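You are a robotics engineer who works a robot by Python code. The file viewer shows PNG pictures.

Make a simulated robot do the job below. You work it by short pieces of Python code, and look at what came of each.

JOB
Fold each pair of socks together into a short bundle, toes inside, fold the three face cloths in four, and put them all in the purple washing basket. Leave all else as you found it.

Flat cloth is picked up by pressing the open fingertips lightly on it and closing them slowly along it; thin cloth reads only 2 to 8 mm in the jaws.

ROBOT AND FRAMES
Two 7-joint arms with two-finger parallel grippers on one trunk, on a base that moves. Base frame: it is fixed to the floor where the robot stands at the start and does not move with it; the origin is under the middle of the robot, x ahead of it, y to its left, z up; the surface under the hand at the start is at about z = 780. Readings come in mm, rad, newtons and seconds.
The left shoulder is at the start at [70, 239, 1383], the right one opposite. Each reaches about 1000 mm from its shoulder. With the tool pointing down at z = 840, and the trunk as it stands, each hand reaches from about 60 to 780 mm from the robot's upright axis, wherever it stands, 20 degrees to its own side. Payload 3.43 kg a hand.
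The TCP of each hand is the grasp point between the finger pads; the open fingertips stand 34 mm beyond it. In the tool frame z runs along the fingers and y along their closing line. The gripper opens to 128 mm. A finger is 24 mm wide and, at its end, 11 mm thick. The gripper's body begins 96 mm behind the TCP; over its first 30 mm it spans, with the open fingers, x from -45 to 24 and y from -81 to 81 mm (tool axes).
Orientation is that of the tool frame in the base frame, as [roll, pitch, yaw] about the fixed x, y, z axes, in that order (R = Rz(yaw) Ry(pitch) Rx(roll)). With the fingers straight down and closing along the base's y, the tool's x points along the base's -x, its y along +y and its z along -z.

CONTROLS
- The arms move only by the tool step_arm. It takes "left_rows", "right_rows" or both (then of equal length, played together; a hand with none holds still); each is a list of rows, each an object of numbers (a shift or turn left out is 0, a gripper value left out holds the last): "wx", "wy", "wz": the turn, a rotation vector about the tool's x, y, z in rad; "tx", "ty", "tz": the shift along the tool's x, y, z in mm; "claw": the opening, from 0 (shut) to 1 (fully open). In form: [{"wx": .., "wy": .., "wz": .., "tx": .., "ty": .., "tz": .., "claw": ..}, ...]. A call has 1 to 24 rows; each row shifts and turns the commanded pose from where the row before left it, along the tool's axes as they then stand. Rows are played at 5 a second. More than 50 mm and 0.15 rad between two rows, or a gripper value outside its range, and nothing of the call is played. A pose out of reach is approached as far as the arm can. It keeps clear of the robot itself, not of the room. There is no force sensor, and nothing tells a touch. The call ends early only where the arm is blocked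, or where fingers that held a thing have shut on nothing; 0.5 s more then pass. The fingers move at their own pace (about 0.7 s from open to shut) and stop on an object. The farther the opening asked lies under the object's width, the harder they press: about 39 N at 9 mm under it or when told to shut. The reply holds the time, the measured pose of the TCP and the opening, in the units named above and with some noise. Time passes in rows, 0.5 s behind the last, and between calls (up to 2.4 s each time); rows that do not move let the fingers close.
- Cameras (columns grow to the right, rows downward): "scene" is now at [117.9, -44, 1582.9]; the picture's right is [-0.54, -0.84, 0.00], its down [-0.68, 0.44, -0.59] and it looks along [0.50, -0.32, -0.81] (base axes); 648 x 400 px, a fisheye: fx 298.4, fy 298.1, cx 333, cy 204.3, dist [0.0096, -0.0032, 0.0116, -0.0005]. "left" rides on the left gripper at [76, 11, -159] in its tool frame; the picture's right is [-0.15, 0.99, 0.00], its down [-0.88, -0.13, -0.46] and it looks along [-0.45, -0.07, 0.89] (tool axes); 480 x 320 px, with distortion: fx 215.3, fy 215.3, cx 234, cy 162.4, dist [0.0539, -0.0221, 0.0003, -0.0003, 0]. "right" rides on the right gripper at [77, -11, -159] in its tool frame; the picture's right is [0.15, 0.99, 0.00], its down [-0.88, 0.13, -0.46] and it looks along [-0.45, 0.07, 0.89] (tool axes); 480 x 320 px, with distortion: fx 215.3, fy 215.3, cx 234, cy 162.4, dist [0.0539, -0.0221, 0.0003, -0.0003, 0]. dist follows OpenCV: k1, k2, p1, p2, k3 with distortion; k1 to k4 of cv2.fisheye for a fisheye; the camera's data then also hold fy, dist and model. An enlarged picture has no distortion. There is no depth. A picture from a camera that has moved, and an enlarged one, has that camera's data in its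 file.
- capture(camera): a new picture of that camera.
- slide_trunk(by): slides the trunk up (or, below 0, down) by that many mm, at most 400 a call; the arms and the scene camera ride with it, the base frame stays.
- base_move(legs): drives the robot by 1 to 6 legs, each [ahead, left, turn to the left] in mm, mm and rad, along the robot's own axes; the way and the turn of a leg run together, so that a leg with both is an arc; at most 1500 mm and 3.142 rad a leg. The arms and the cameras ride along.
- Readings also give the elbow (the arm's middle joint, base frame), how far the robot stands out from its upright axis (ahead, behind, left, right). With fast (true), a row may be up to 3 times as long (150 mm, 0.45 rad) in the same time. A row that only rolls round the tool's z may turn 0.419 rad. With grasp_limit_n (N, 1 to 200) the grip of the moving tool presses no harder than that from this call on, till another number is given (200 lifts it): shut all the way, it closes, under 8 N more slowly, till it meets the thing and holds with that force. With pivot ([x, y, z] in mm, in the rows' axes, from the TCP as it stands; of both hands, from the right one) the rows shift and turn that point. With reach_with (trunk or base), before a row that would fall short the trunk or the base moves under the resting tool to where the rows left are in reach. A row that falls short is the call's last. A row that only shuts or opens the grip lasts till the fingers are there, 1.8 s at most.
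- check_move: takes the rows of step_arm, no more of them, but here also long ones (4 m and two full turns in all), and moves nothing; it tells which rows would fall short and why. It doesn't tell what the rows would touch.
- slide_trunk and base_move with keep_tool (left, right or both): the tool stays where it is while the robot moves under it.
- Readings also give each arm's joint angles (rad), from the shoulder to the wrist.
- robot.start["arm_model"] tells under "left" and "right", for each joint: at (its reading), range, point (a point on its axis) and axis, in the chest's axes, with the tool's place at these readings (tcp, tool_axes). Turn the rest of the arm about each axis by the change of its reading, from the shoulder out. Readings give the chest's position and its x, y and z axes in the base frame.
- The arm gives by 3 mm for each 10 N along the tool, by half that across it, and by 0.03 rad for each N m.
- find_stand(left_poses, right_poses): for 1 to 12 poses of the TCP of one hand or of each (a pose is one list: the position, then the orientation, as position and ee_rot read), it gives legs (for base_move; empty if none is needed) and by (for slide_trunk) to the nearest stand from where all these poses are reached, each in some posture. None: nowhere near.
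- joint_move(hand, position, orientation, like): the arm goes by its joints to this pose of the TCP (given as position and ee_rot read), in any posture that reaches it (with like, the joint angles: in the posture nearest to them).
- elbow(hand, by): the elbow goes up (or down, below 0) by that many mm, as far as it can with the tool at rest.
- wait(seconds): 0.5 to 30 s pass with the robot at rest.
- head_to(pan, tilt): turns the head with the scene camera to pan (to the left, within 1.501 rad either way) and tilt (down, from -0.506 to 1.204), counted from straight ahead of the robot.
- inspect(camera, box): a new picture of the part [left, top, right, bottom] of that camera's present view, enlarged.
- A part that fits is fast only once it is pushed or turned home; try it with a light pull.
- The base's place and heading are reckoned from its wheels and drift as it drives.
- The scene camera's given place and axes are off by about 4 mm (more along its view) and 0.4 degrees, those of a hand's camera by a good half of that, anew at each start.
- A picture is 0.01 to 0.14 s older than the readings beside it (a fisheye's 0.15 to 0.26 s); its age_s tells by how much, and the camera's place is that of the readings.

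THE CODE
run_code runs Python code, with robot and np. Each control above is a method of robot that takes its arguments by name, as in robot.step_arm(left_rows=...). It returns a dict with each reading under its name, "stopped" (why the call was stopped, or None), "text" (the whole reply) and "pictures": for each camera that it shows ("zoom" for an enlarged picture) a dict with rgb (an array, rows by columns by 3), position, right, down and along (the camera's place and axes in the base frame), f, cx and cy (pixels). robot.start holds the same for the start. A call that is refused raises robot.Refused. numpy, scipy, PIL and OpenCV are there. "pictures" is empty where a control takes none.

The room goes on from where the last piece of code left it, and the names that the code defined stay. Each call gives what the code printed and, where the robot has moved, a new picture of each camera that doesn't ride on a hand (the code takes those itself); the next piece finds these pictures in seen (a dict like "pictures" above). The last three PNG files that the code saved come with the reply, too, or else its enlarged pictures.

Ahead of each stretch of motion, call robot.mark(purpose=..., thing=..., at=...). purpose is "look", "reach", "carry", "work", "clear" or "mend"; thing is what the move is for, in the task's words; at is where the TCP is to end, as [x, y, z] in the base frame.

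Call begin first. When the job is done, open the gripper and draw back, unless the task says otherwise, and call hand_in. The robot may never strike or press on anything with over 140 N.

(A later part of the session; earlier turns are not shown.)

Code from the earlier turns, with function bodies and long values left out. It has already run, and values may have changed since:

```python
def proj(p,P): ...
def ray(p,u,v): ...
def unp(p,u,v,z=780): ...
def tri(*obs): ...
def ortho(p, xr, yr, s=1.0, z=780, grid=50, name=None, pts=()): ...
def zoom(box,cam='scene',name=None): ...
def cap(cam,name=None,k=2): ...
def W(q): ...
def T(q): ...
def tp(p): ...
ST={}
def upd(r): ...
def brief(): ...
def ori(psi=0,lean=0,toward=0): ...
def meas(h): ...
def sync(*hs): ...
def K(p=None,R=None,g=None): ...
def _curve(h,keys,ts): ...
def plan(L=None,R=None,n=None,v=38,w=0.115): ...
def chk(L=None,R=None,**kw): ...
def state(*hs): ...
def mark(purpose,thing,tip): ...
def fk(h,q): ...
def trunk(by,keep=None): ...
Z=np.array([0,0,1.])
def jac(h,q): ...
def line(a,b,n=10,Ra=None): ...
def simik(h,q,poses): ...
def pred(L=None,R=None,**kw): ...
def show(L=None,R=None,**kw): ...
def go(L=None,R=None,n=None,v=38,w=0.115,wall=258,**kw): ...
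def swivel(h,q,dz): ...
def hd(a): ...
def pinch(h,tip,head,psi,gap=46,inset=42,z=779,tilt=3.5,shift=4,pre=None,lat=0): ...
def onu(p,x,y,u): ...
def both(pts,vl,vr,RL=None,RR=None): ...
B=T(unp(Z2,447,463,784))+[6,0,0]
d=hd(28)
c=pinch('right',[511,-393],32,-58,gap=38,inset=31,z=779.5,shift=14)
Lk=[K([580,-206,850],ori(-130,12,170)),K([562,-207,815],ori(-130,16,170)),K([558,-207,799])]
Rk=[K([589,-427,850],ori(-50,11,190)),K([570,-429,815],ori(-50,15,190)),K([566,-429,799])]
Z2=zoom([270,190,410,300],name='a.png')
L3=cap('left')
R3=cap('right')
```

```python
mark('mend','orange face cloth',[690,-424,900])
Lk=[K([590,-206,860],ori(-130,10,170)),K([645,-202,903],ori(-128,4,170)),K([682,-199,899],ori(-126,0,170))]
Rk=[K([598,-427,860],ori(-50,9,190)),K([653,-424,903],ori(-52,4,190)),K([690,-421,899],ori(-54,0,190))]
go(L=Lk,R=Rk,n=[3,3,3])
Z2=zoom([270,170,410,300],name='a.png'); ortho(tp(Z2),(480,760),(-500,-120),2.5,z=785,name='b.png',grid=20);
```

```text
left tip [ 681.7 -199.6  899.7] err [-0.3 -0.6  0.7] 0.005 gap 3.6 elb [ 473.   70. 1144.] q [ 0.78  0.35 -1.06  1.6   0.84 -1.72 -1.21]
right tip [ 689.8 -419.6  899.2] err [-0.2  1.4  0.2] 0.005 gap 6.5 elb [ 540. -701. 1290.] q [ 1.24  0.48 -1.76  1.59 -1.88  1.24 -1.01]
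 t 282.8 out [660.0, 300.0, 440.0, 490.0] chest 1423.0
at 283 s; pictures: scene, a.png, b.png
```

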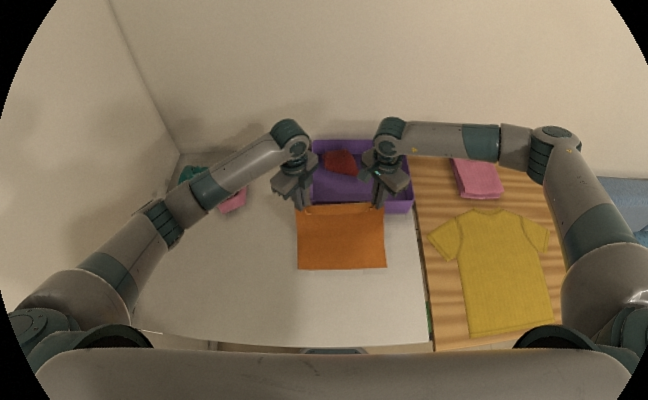

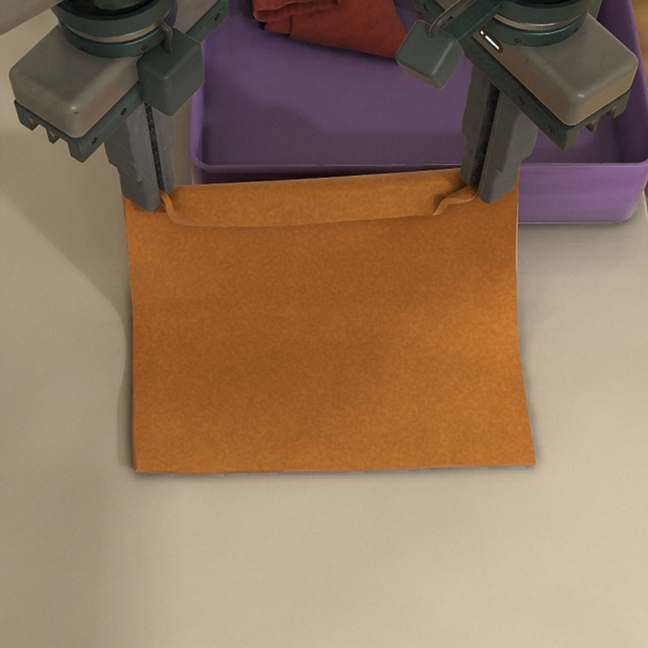

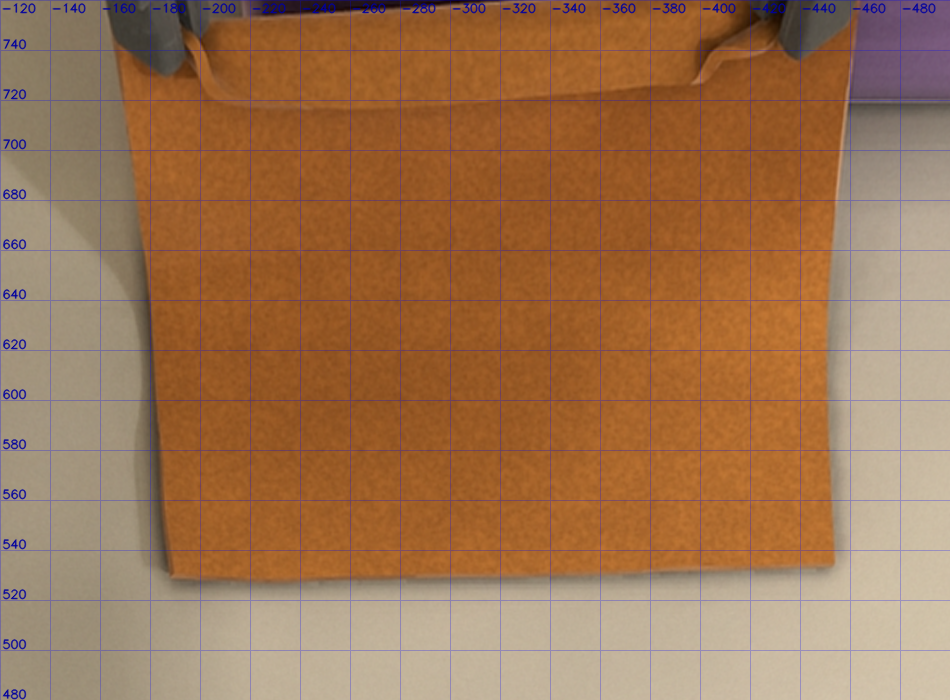

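```python
mark('work','orange face cloth',[563,-429,799])
Lk=[K([697,-202,876]),K([655,-204,882],ori(-128,4,170)),K([605,-206,862],ori(-130,10,170)),K([571,-208,826],ori(-130,15,170)),K([558,-208,800])]
Rk=[K([701,-424,876]),K([660,-426,882],ori(-52,4,190)),K([610,-428,862],ori(-50,9,190)),K([576,-430,826],ori(-50,14,190)),K([563,-430,800])]
go(L=Lk,R=Rk,n=[3,3,3,3,2])
Z2=zoom([270,190,410,300],name='a.png'); L3=cap('left'); R3=cap('right')
ortho(tp(L3),(460,720),(-340,-100),3,z=788,name='b.png',grid=20); ortho(tp(R3),(460,720),(-520,-280),3,z=788,name='c.png',grid=20);
```

```text
left tip [ 557.4 -208.3  800.1] err [-0.6 -0.3  0.1] 0.005 gap 3.6 elb [ 362.  117. 1078.] q [ 0.48  0.48 -1.25  1.91  0.37 -1.48 -1.01]
right tip [ 562.7 -429.7  799.8] err [-0.3  0.3 -0.2] 0.002 gap 6.3 elb [ 473. -745. 1208.] q [ 0.98  0.6  -1.91  1.93 -2.58  1.17 -0.6 ]
 t 286.1 out [500.0, 300.0, 480.0, 530.0] chest 1422.8
at 286 s; pictures: scene, a.png, b.png, c.png
```

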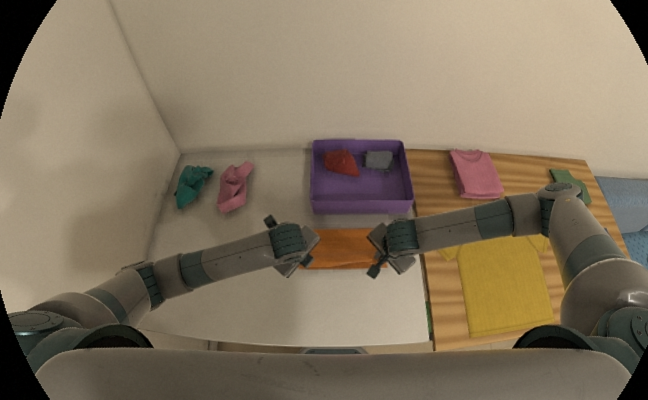

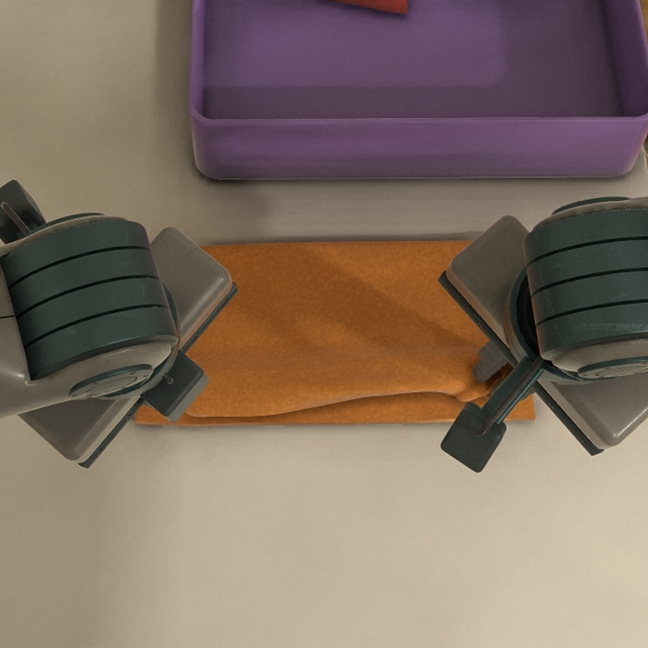

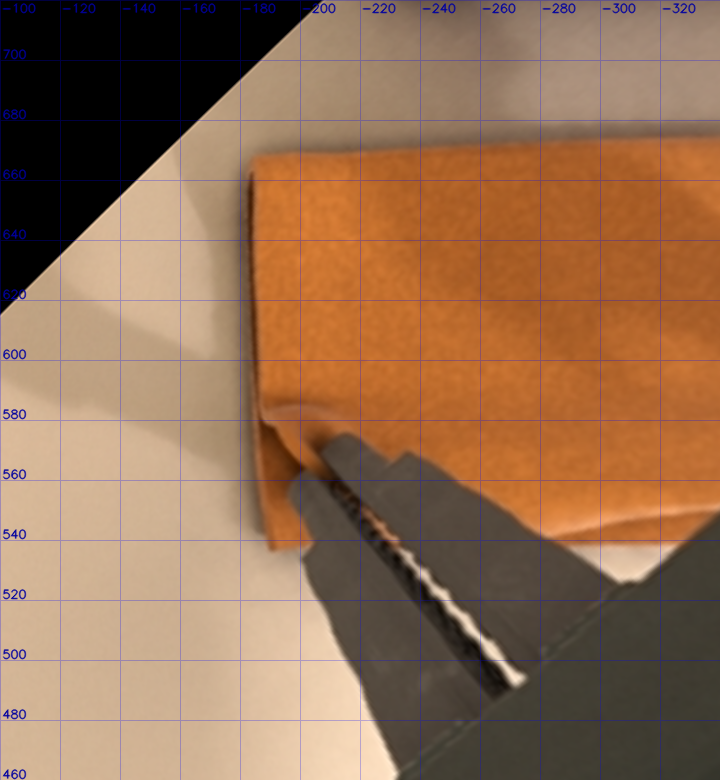

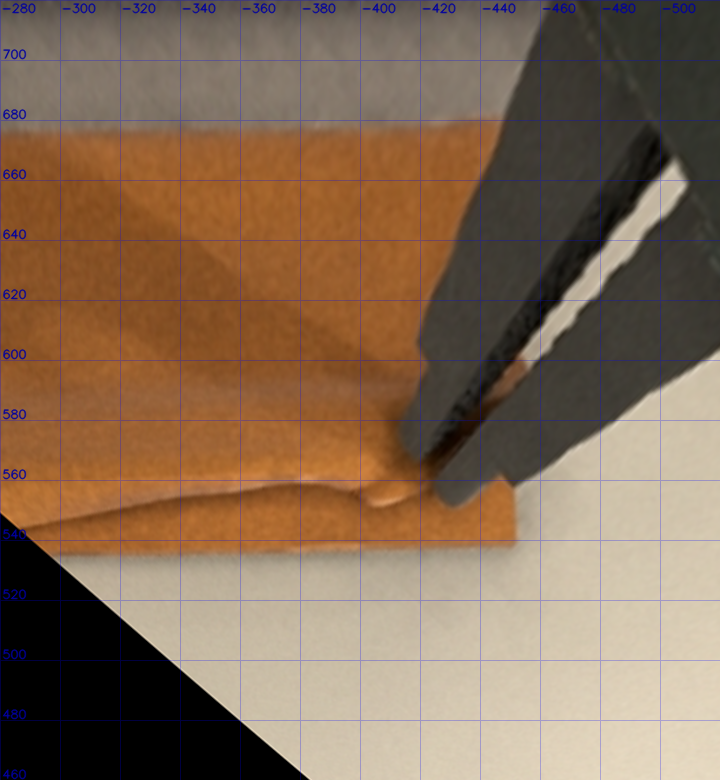

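```python
mark('clear','orange face cloth',[545,-440,850])
Lk=[K([556,-206,802],None,26),K([546,-196,822]),K([560,-150,875],ori(-110,10,170))]
Rk=[K([559,-432,801],None,28),K([548,-440,820]),K([560,-425,865],ori(-40,8,190))]
go(L=Lk,R=Rk,n=[2,2,3],quiet=True)
mark('reach','orange face cloth',[603,-204,781])
Lk=[K([620,-40,900],ori(-70,0,170),40),K([665,40,890],ori(-40))]
Rk=[K([590,-300,860],ori(-15,3,130),46),K([603,-204,815],ori(1,4,90))]
if show(L=Lk,R=Rk,w=0.13):
    go(L=Lk,R=Rk,w=0.13)
    R3=cap('right','r.png'); ortho(tp(R3),(480,720),(-480,-140),3,z=787,name='b.png',grid=20); L3=cap('left','l.png')
```

```text
left elbow v 159.0 193.0 zmin 1096.0 end [ 363.  193. 1124.] q end [ 0.5   0.64 -0.59  1.68  0.8  -1.75 -0.15] |q|max [0.52 0.64 1.   2.07 0.81 1.79 0.74]
right elbow v -729.0 -483.0 zmin 1241.0 end [ 556. -483. 1241.] q end [ 1.16 -0.03 -1.97  1.33 -1.92  1.2  -1.63] |q|max [1.23 0.56 1.97 2.01 2.29 1.24 1.63]
rows 11 every row is in reach
left tip [664.4  39.6 891.5] err [-0.6 -0.4  1.5] 0.006 gap 39.9 elb [ 359.  185. 1119.] q [ 0.48  0.63 -0.55  1.69  0.77 -1.78 -0.18]
right tip [ 602.5 -203.   813.9] err [-0.5  1.  -1.1] 0.007 gap 46.6 elb [ 554. -483. 1238.] q [ 1.15 -0.04 -1.96  1.32 -1.92  1.21 -1.64]
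 t 291.8 out [620.0, 300.0, 560.0, 300.0] chest 1422.7
at 292 s; pictures: scene, r.png, b.png, l.png
```

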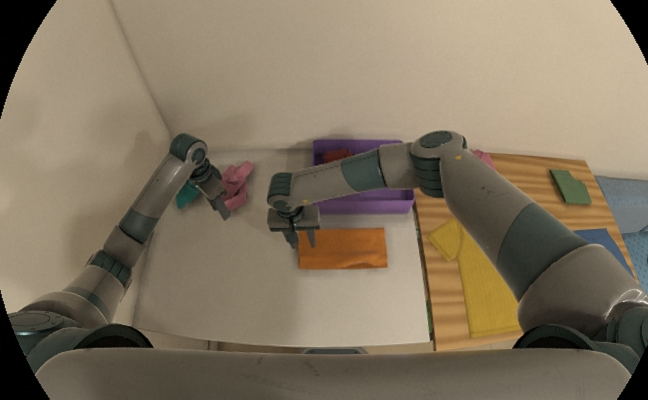

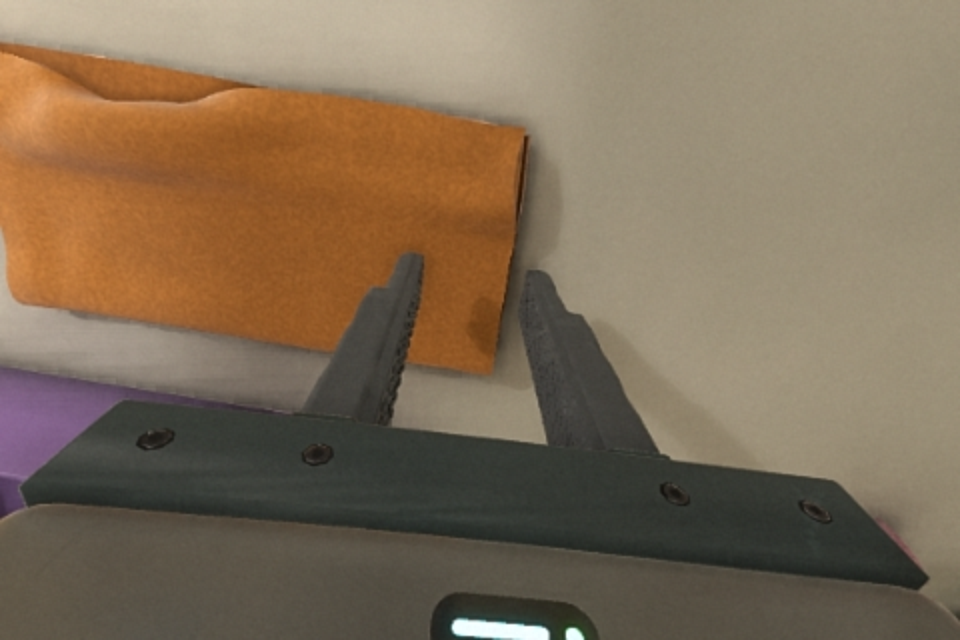

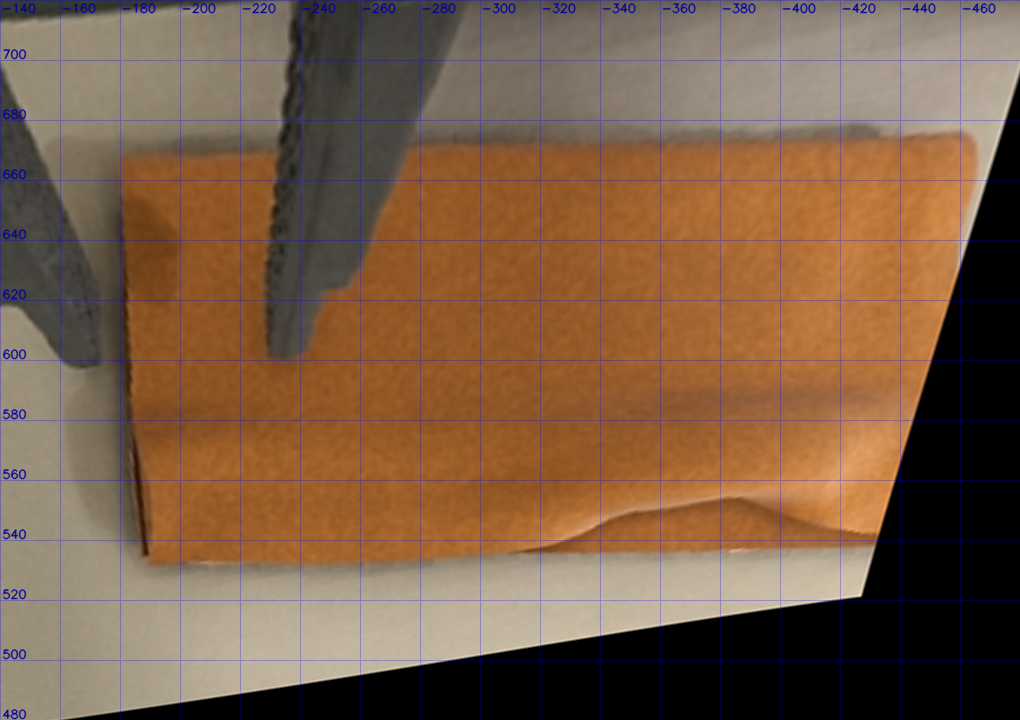

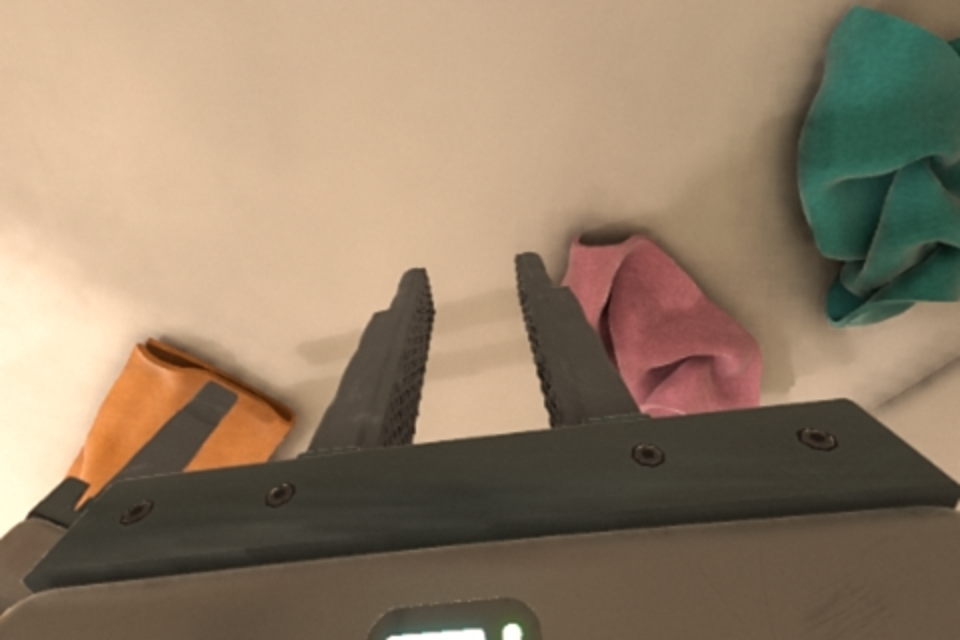

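```python
sync('right')
mark('work','orange face cloth',[600,-215,780])
c=pinch('right',[600,-183],-88,2,gap=41,inset=37,z=780,tilt=5,shift=14)
R3=cap('right','r.png'); Z2=zoom([270,190,410,300],name='a.png')
```

```text
right tip [ 601.4 -211.6  784.5] err [0.4 1.9 4.5] 0.008 gap 8.8 elb [ 546. -479. 1222.] q [ 1.11 -0.05 -1.99  1.26 -1.96  1.18 -1.67]
 t 294.5 out [620.0, 300.0, 560.0, 300.0] chest 1422.7
at 295 s; pictures: scene, r.png, a.png
```

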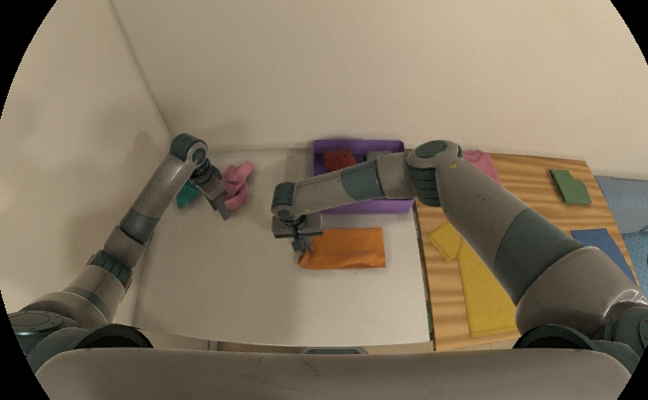

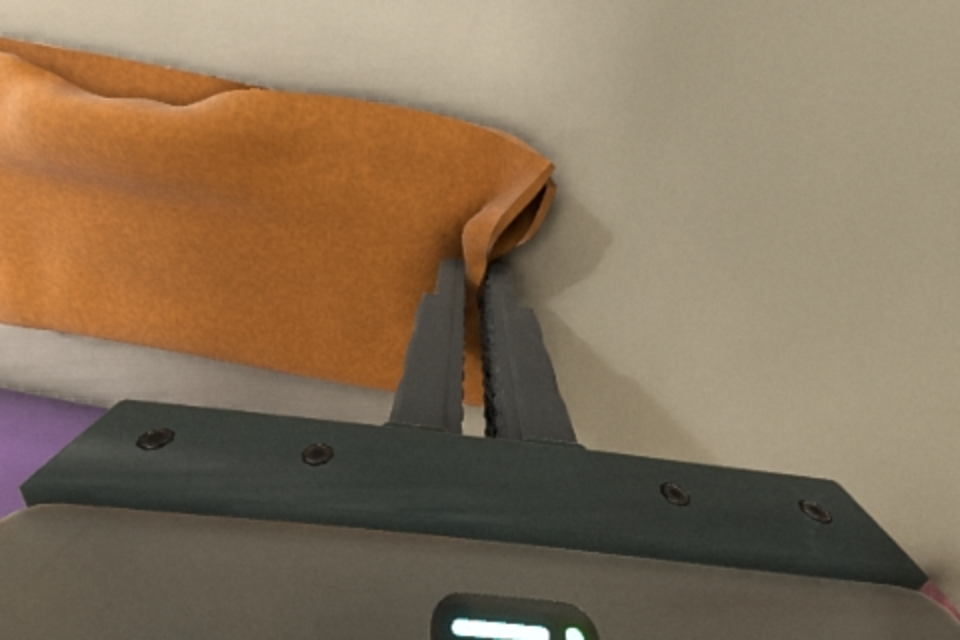

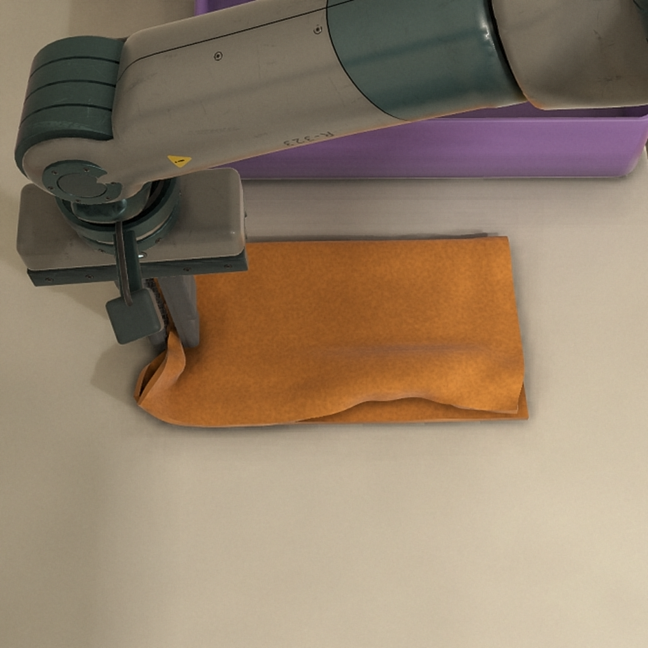

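```python
mark('work','orange face cloth',[606,-409,804])
Rk=[K([601,-232,828],ori(2,0,-88)),K([603,-285,868],ori(2,9,-88)),K([605,-345,864],ori(2,19,-88)),K([606,-390,833],ori(2,27,-88)),K([606,-409,805],ori(2,30,-88))]
if show(R=Rk,n=[3,3,3,3,2]):
    go(R=Rk,n=[3,3,3,3,2])
    R3=cap('right','r.png'); ortho(tp(R3),(500,720),(-500,-260),3,z=790,name='b.png',grid=20); Z2=zoom([310,200,410,290],name='a.png')
```

```text
right elbow v -776.0 -492.0 zmin 1228.0 end [ 465. -776. 1241.] q end [ 1.04  0.7  -1.87  1.6  -1.62  0.56 -2.39] |q|max [1.22 0.7  1.98 1.77 1.97 1.17 2.39]
rows 14 every row is in reach
right tip [ 606.1 -409.4  805.2] err [ 0.1 -0.4  0.2] 0.007 gap 7.8 elb [ 467. -781. 1240.] q [ 1.05  0.69 -1.88  1.62 -1.66  0.55 -2.34]
 t 298.6 out [620.0, 300.0, 560.0, 570.0] chest 1421.9
at 299 s; pictures: scene, r.png, b.png, a.png
```

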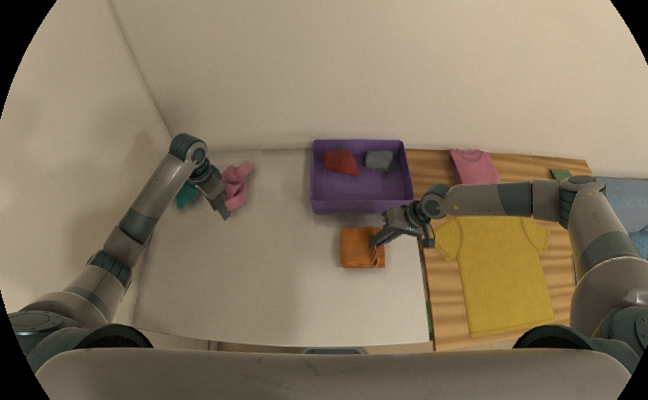

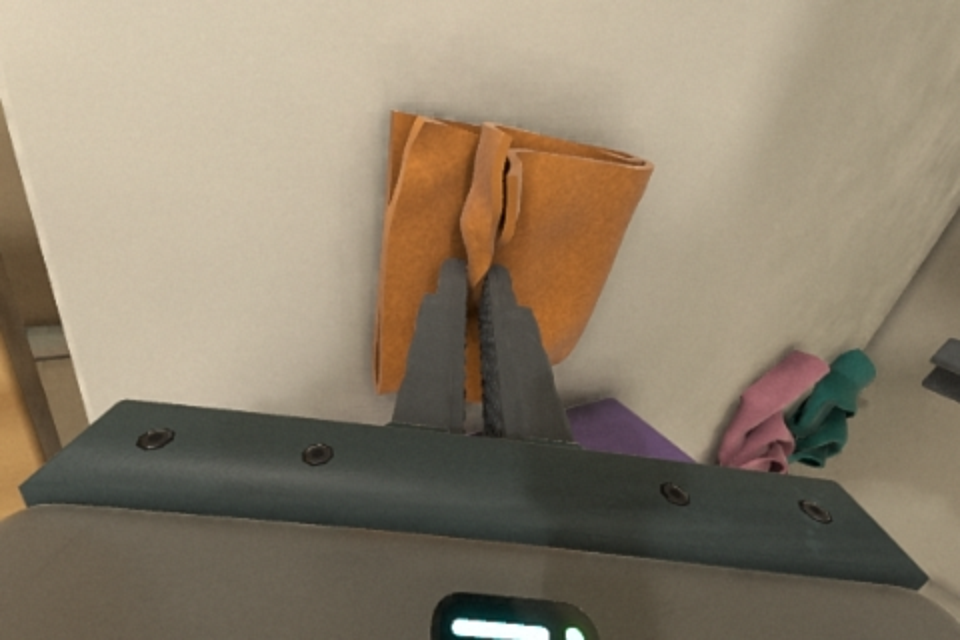

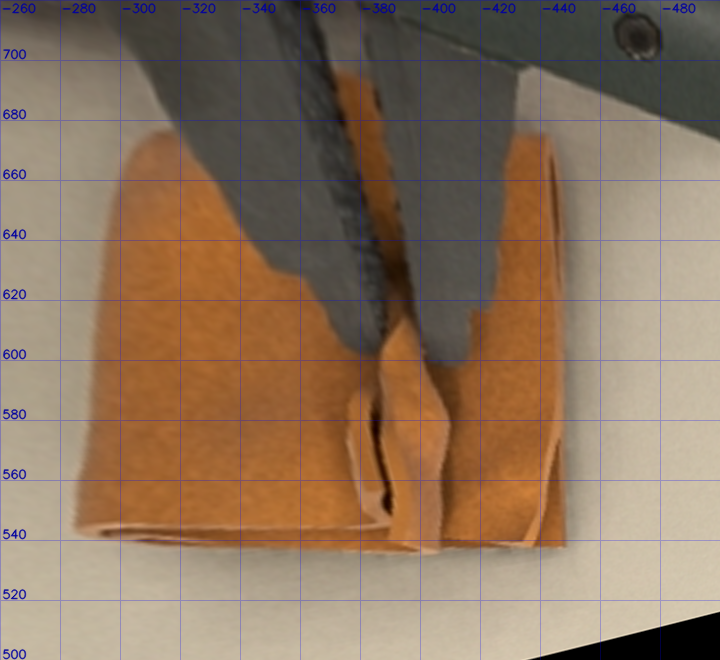

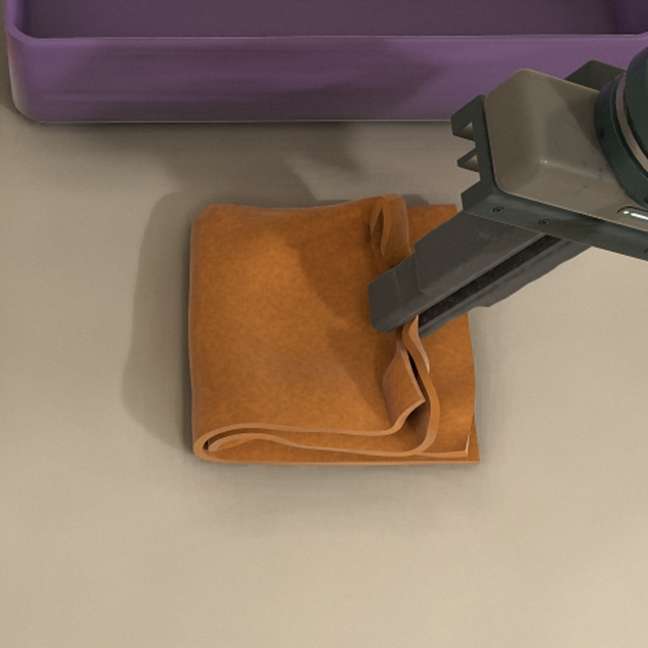

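```python
go(R=[K([606,-415,805],ori(2,40,-88)),K([606,-420,808],None,24)],n=[2,2],quiet=True)
mark('clear','orange face cloth',[606,-450,850])
go(R=[K([606,-445,818]),K([606,-462,850],ori(0,22,-88),44)],n=[2,3])
R3=cap('right','r.png'); ortho(tp(R3),(500,720),(-500,-260),3,z=790,name='b.png',grid=20); Z2=zoom([310,200,410,290],name='a.png')
```

```text
right tip [ 605.4 -462.3  850. ] err [-0.6 -0.3  0. ] 0.007 gap 43.7 elb [ 468. -810. 1291.] q [ 1.19  0.78 -1.95  1.76 -1.78  0.68 -2.14]
 t 301.5 out [620.0, 300.0, 560.0, 600.0] chest 1422.3
at 302 s; pictures: scene, r.png, b.png, a.png
```

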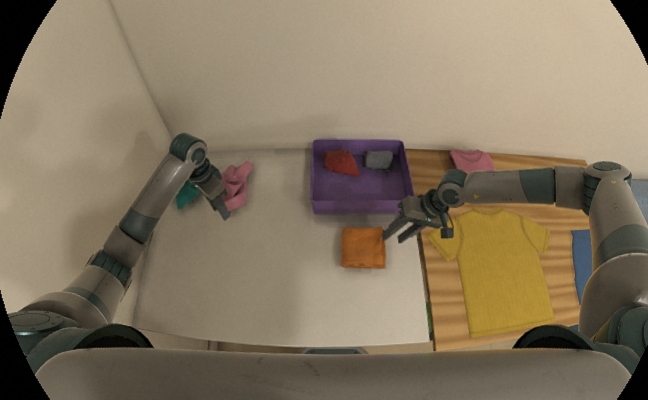

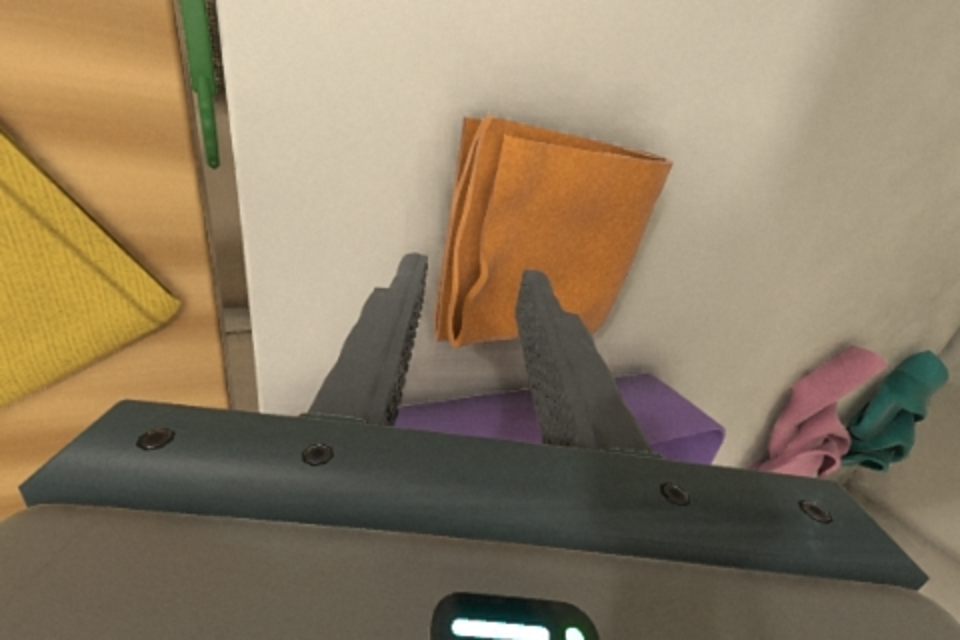

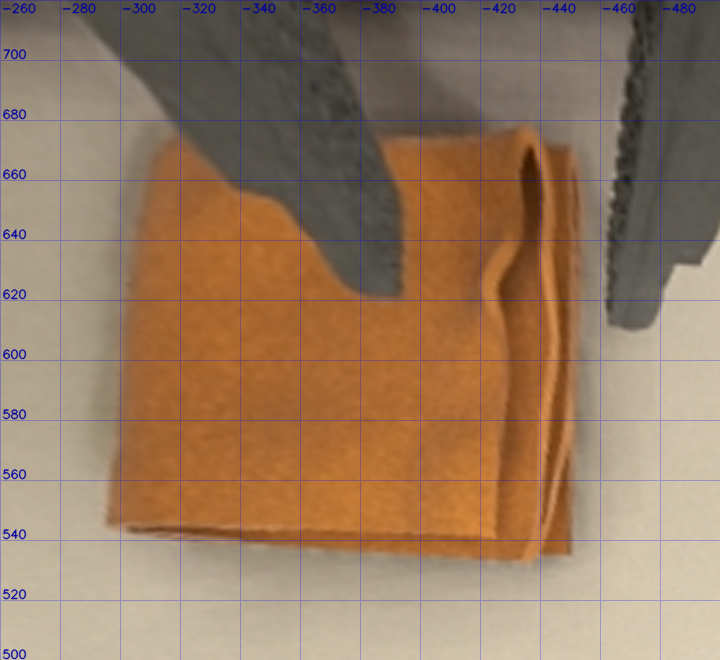

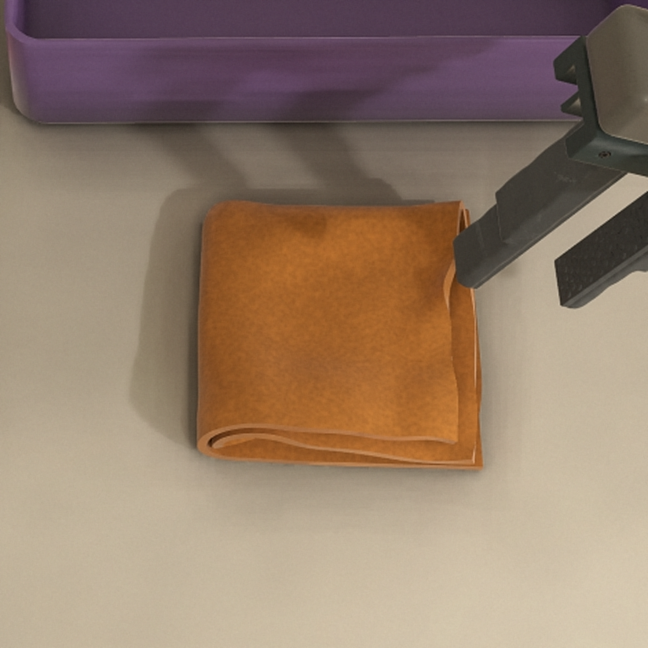

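```python
mark('reach','folded orange face cloth',[604,-430,781])
go(R=[K([604,-432,822],ori(0,6,-90),52)],n=[3],quiet=True); sync('right')
c=pinch('right',[604,-451],90,0,gap=52,inset=48,z=782,tilt=7,shift=16)
R3=cap('right','r.png'); Z2=zoom([310,200,410,290],name='a.png')
```

```text
right tip [ 605.6 -413.1  790. ] err [ 1.6 -0.1  8. ] 0.006 gap 13.0 elb [ 518. -714. 1250.] q [ 1.14  0.51 -1.99  1.64 -2.03  0.89 -1.8 ]
 t 306.0 out [620.0, 300.0, 560.0, 500.0] chest 1422.5
at 306 s; pictures: scene, r.png, a.png
```

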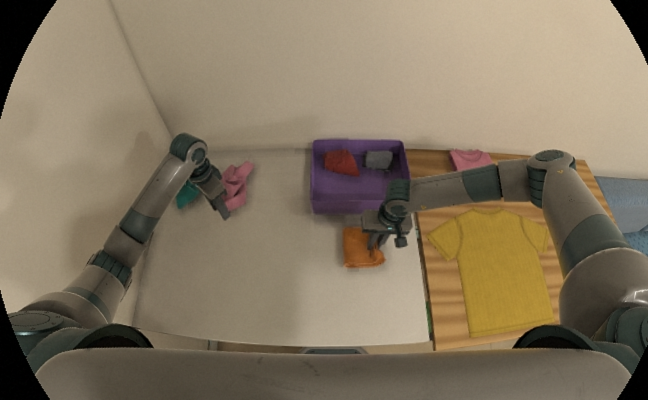

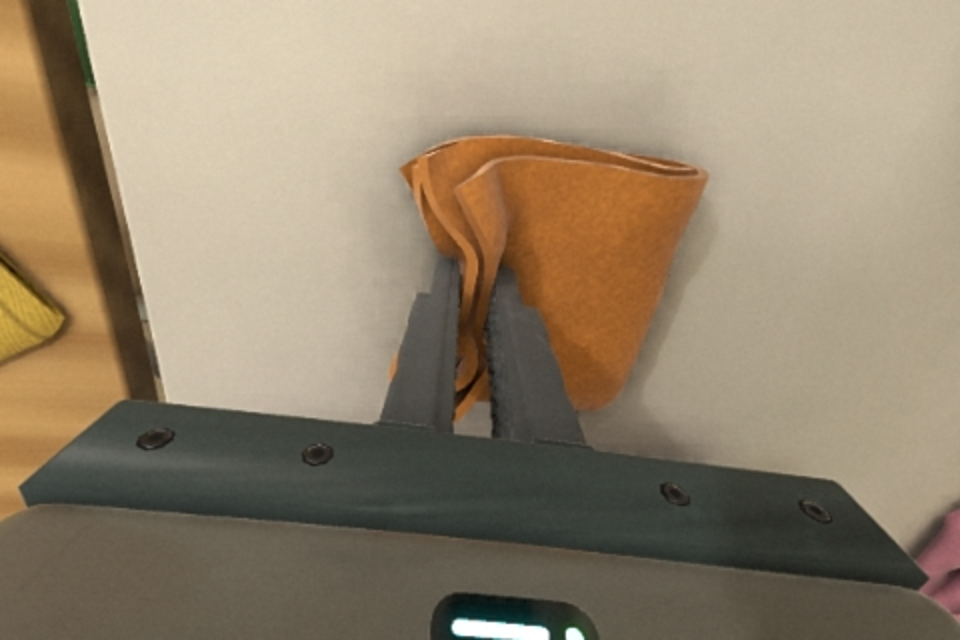

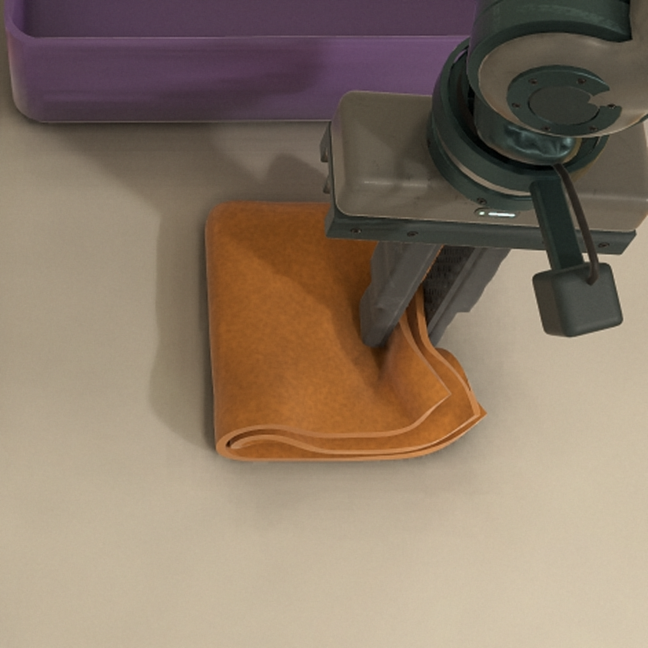

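```python
mark('carry','folded orange face cloth',[812,-335,806])
Rk=[K([606,-385,850],ori(0,4,-90)),K([640,-345,950],ori(0,3,-110)),K([730,-305,985],ori(0,5,-130)),K([810,-282,945],ori(0,8,-130))]
if show(R=Rk,n=[3,4,4,4]):
    go(R=Rk[:2],n=[3,4])
    R3=cap('right','r.png'); Z2=zoom([300,170,410,290],name='a.png')
```

```text
right elbow v -705.0 -562.0 zmin 1257.0 end [ 584. -562. 1325.] q end [ 1.35  0.15 -1.79  1.12 -1.68  1.11 -2.13] |q|max [1.44 0.5  1.99 1.81 2.03 1.19 2.13]
rows 15 every row is in reach
right tip [ 640.2 -344.7  949.4] err [ 0.2  0.3 -0.6] 0.009 gap 11.5 elb [ 568. -668. 1343.] q [ 1.4   0.4  -1.9   1.79 -1.83  1.18 -1.68]
 t 308.5 out [620.0, 300.0, 560.0, 450.0] chest 1422.3
at 310 s; pictures: scene, r.png, a.png
```

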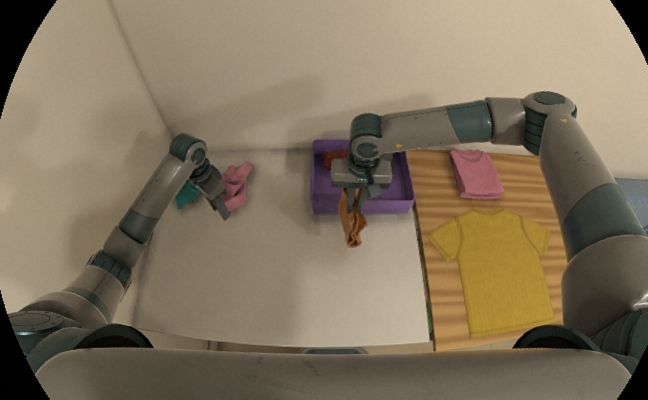

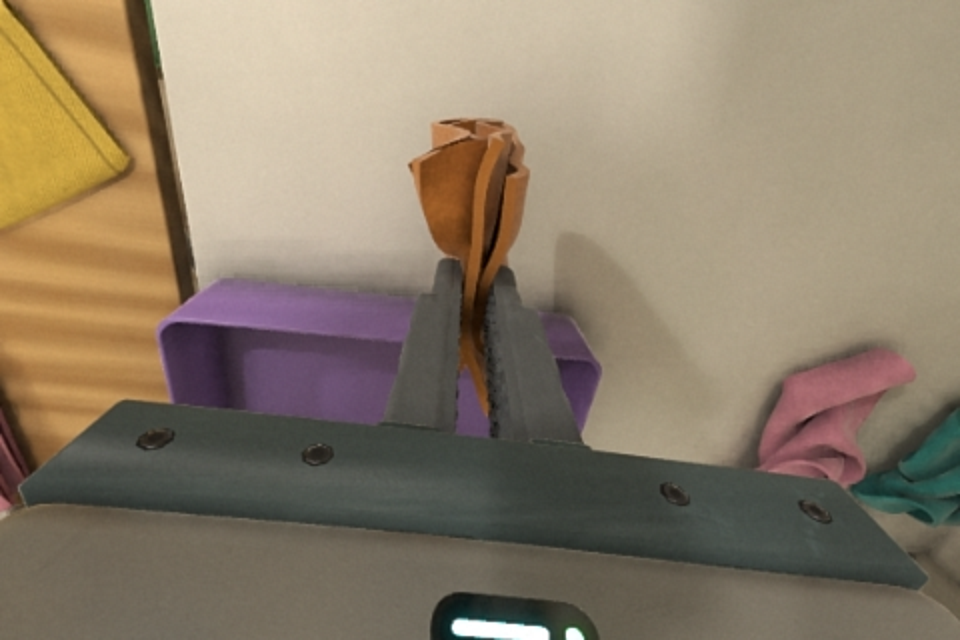

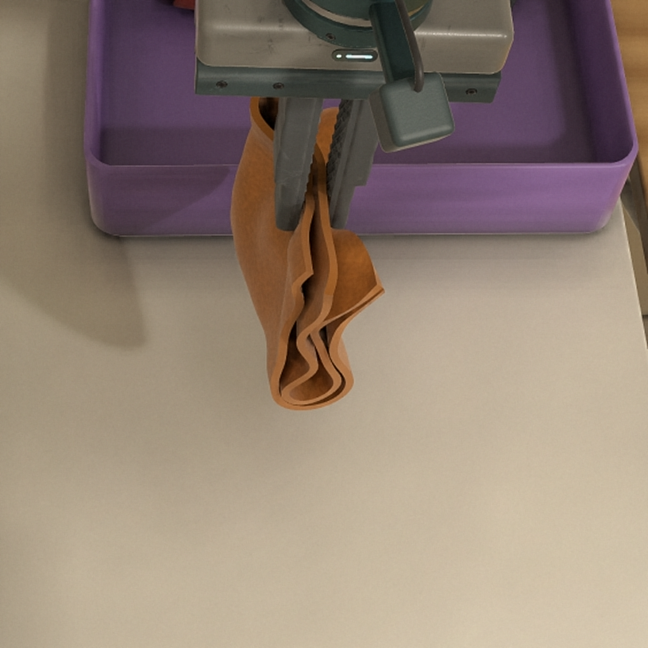

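```python
Rk=[K([730,-305,985],ori(0,5,-150)),K([808,-275,950],ori(0,6,-160)),K([810,-270,900])]
if show(R=Rk,n=[4,4,3]):
    go(R=Rk,n=[4,4,3])
    R3=cap('right','r.png'); Z2=zoom([300,120,420,230],name='a.png')
```

```text
right elbow v -658.0 -521.0 zmin 1300.0 end [ 582. -521. 1300.] q end [ 1.3   0.06 -1.84  1.   -1.72  1.1  -2.13] |q|max [1.45 0.38 1.89 1.76 1.82 1.2  2.13]
rows 11 every row is in reach
right tip [ 809.7 -270.1  898.8] err [-0.3 -0.1 -1.2] 0.006 gap 11.5 elb [ 581. -523. 1300.] q [ 1.3   0.05 -1.85  0.99 -1.71  1.1  -2.13]
 t 313.1 out [740.0, 300.0, 560.0, 310.0] chest 1422.7
at 313 s; pictures: scene, r.png, a.png
```

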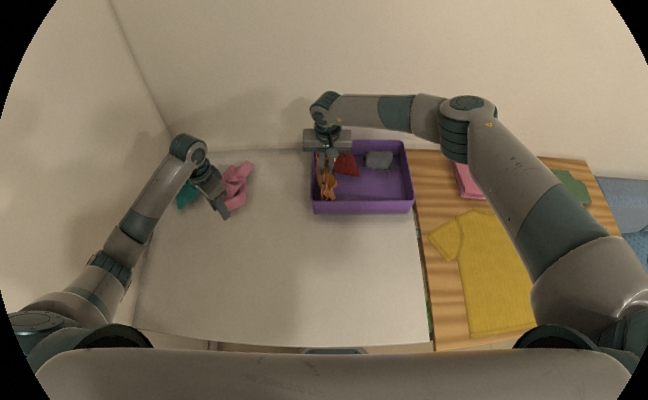

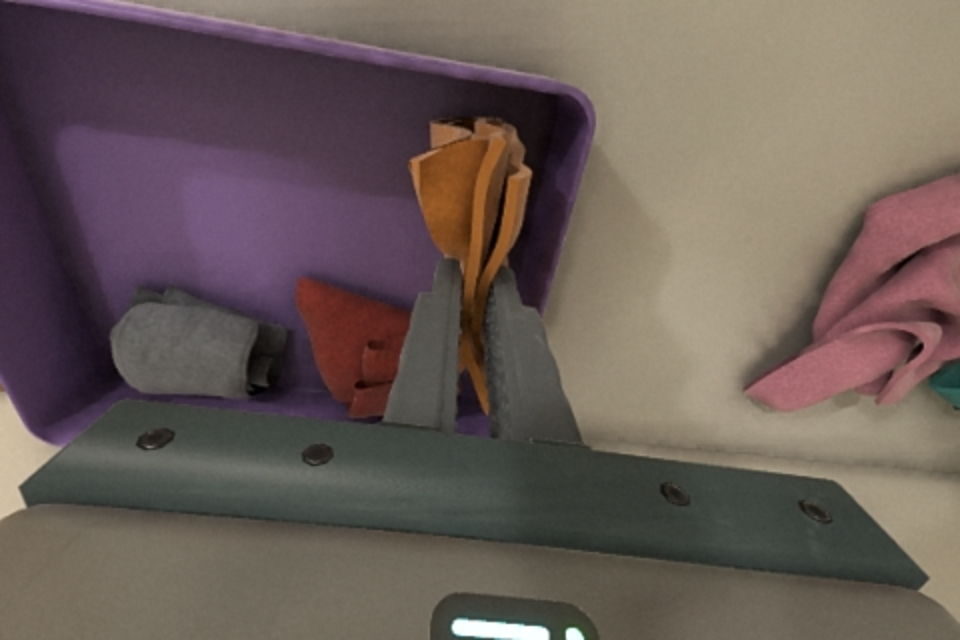

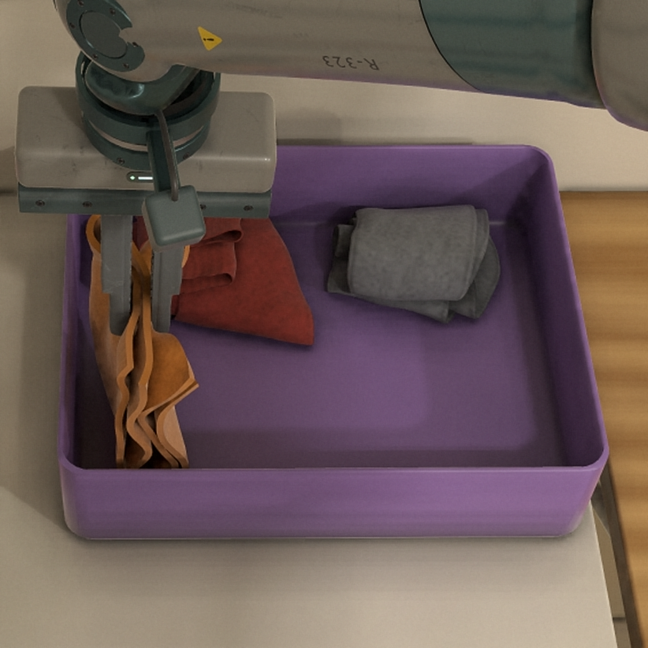

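```python
Rk=[K([810,-285,872],ori(0,9,-130)),K([811,-315,836],ori(0,14,-110)),K([811,-338,804],ori(0,18,-105))]
if show(R=Rk,n=[3,3,3]):
    go(R=Rk,n=[3,3,3])
    R3=cap('right','r.png'); Z2=zoom([300,120,420,230],name='a.png')
```

```text
right elbow v -592.0 -528.0 zmin 1225.0 end [ 546. -592. 1225.] q end [ 1.1   0.23 -1.71  0.88 -1.56  0.84 -2.54] |q|max [1.29 0.23 1.84 1.01 1.71 1.07 2.54]
rows 9 every row is in reach
right tip [ 810.6 -337.6  805.9] err [-0.4  0.4  1.9] 0.01 gap 11.5 elb [ 544. -595. 1224.] q [ 1.09  0.22 -1.7   0.87 -1.56  0.84 -2.55]
 t 315.4 out [750.0, 300.0, 560.0, 380.0] chest 1422.8
at 315 s; pictures: scene, r.png, a.png
```

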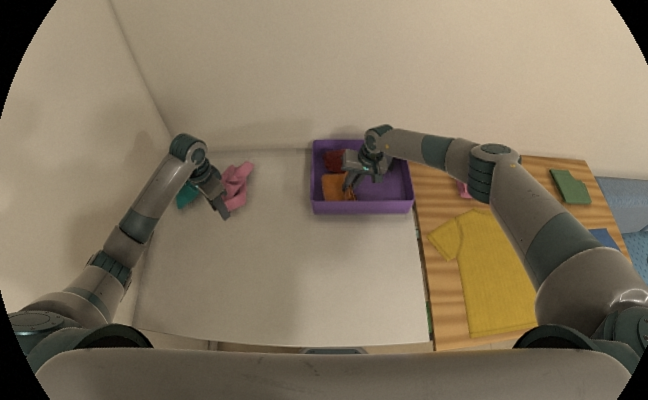

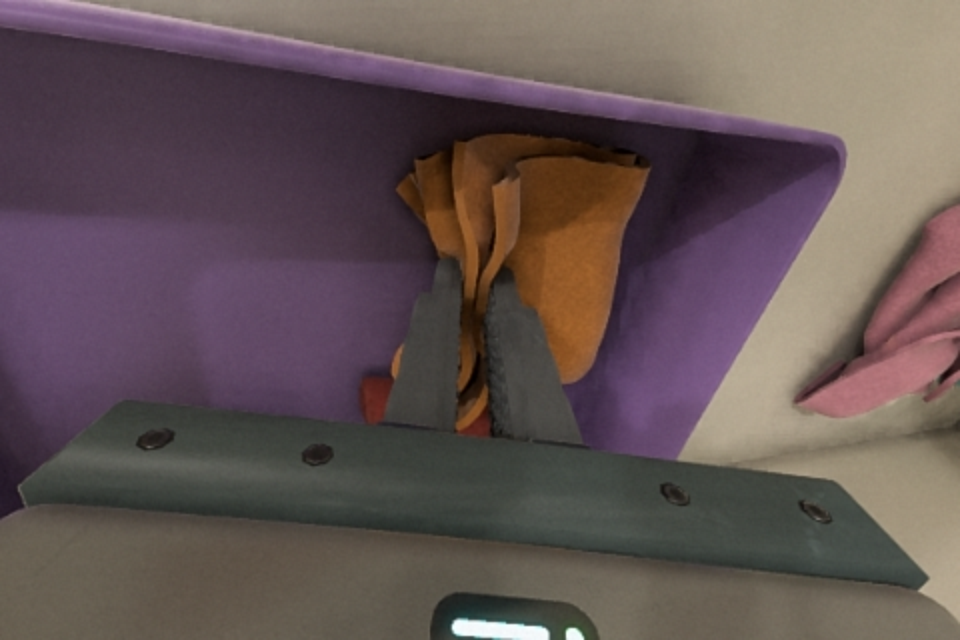

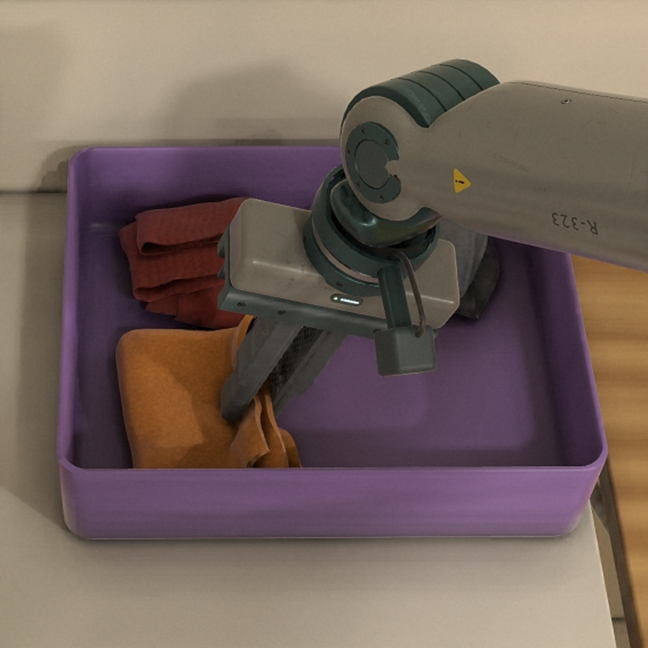

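```python
go(R=[K([811,-324,807]),K([811,-329,810],None,30)],n=[2,2],quiet=True)
mark('clear','folded orange face cloth',[640,-430,900])
Rk=[K([811,-358,824]),K([800,-385,885],ori(-3,12,-120)),K([640,-430,905],ori(-20),40)]
go(R=Rk,n=[2,3,5])
Z2=zoom([300,120,420,230],name='a.png'); Zp=zoom([205,152,270,217],name='b.png'); L3=cap('left'); zl=zoom([260,90,400,230],'left','c.png')
```

```text
right tip [ 640.6 -430.9  904.8] err [ 0.6 -0.9 -0.2] 0.007 gap 39.5 elb [ 538. -723. 1318.] q [ 1.32  0.54 -1.91  1.78 -1.9   1.17 -1.45]
 t 320.0 out [620.0, 300.0, 560.0, 510.0] chest 1422.3
at 320 s; pictures: scene, a.png, b.png, c.png
```

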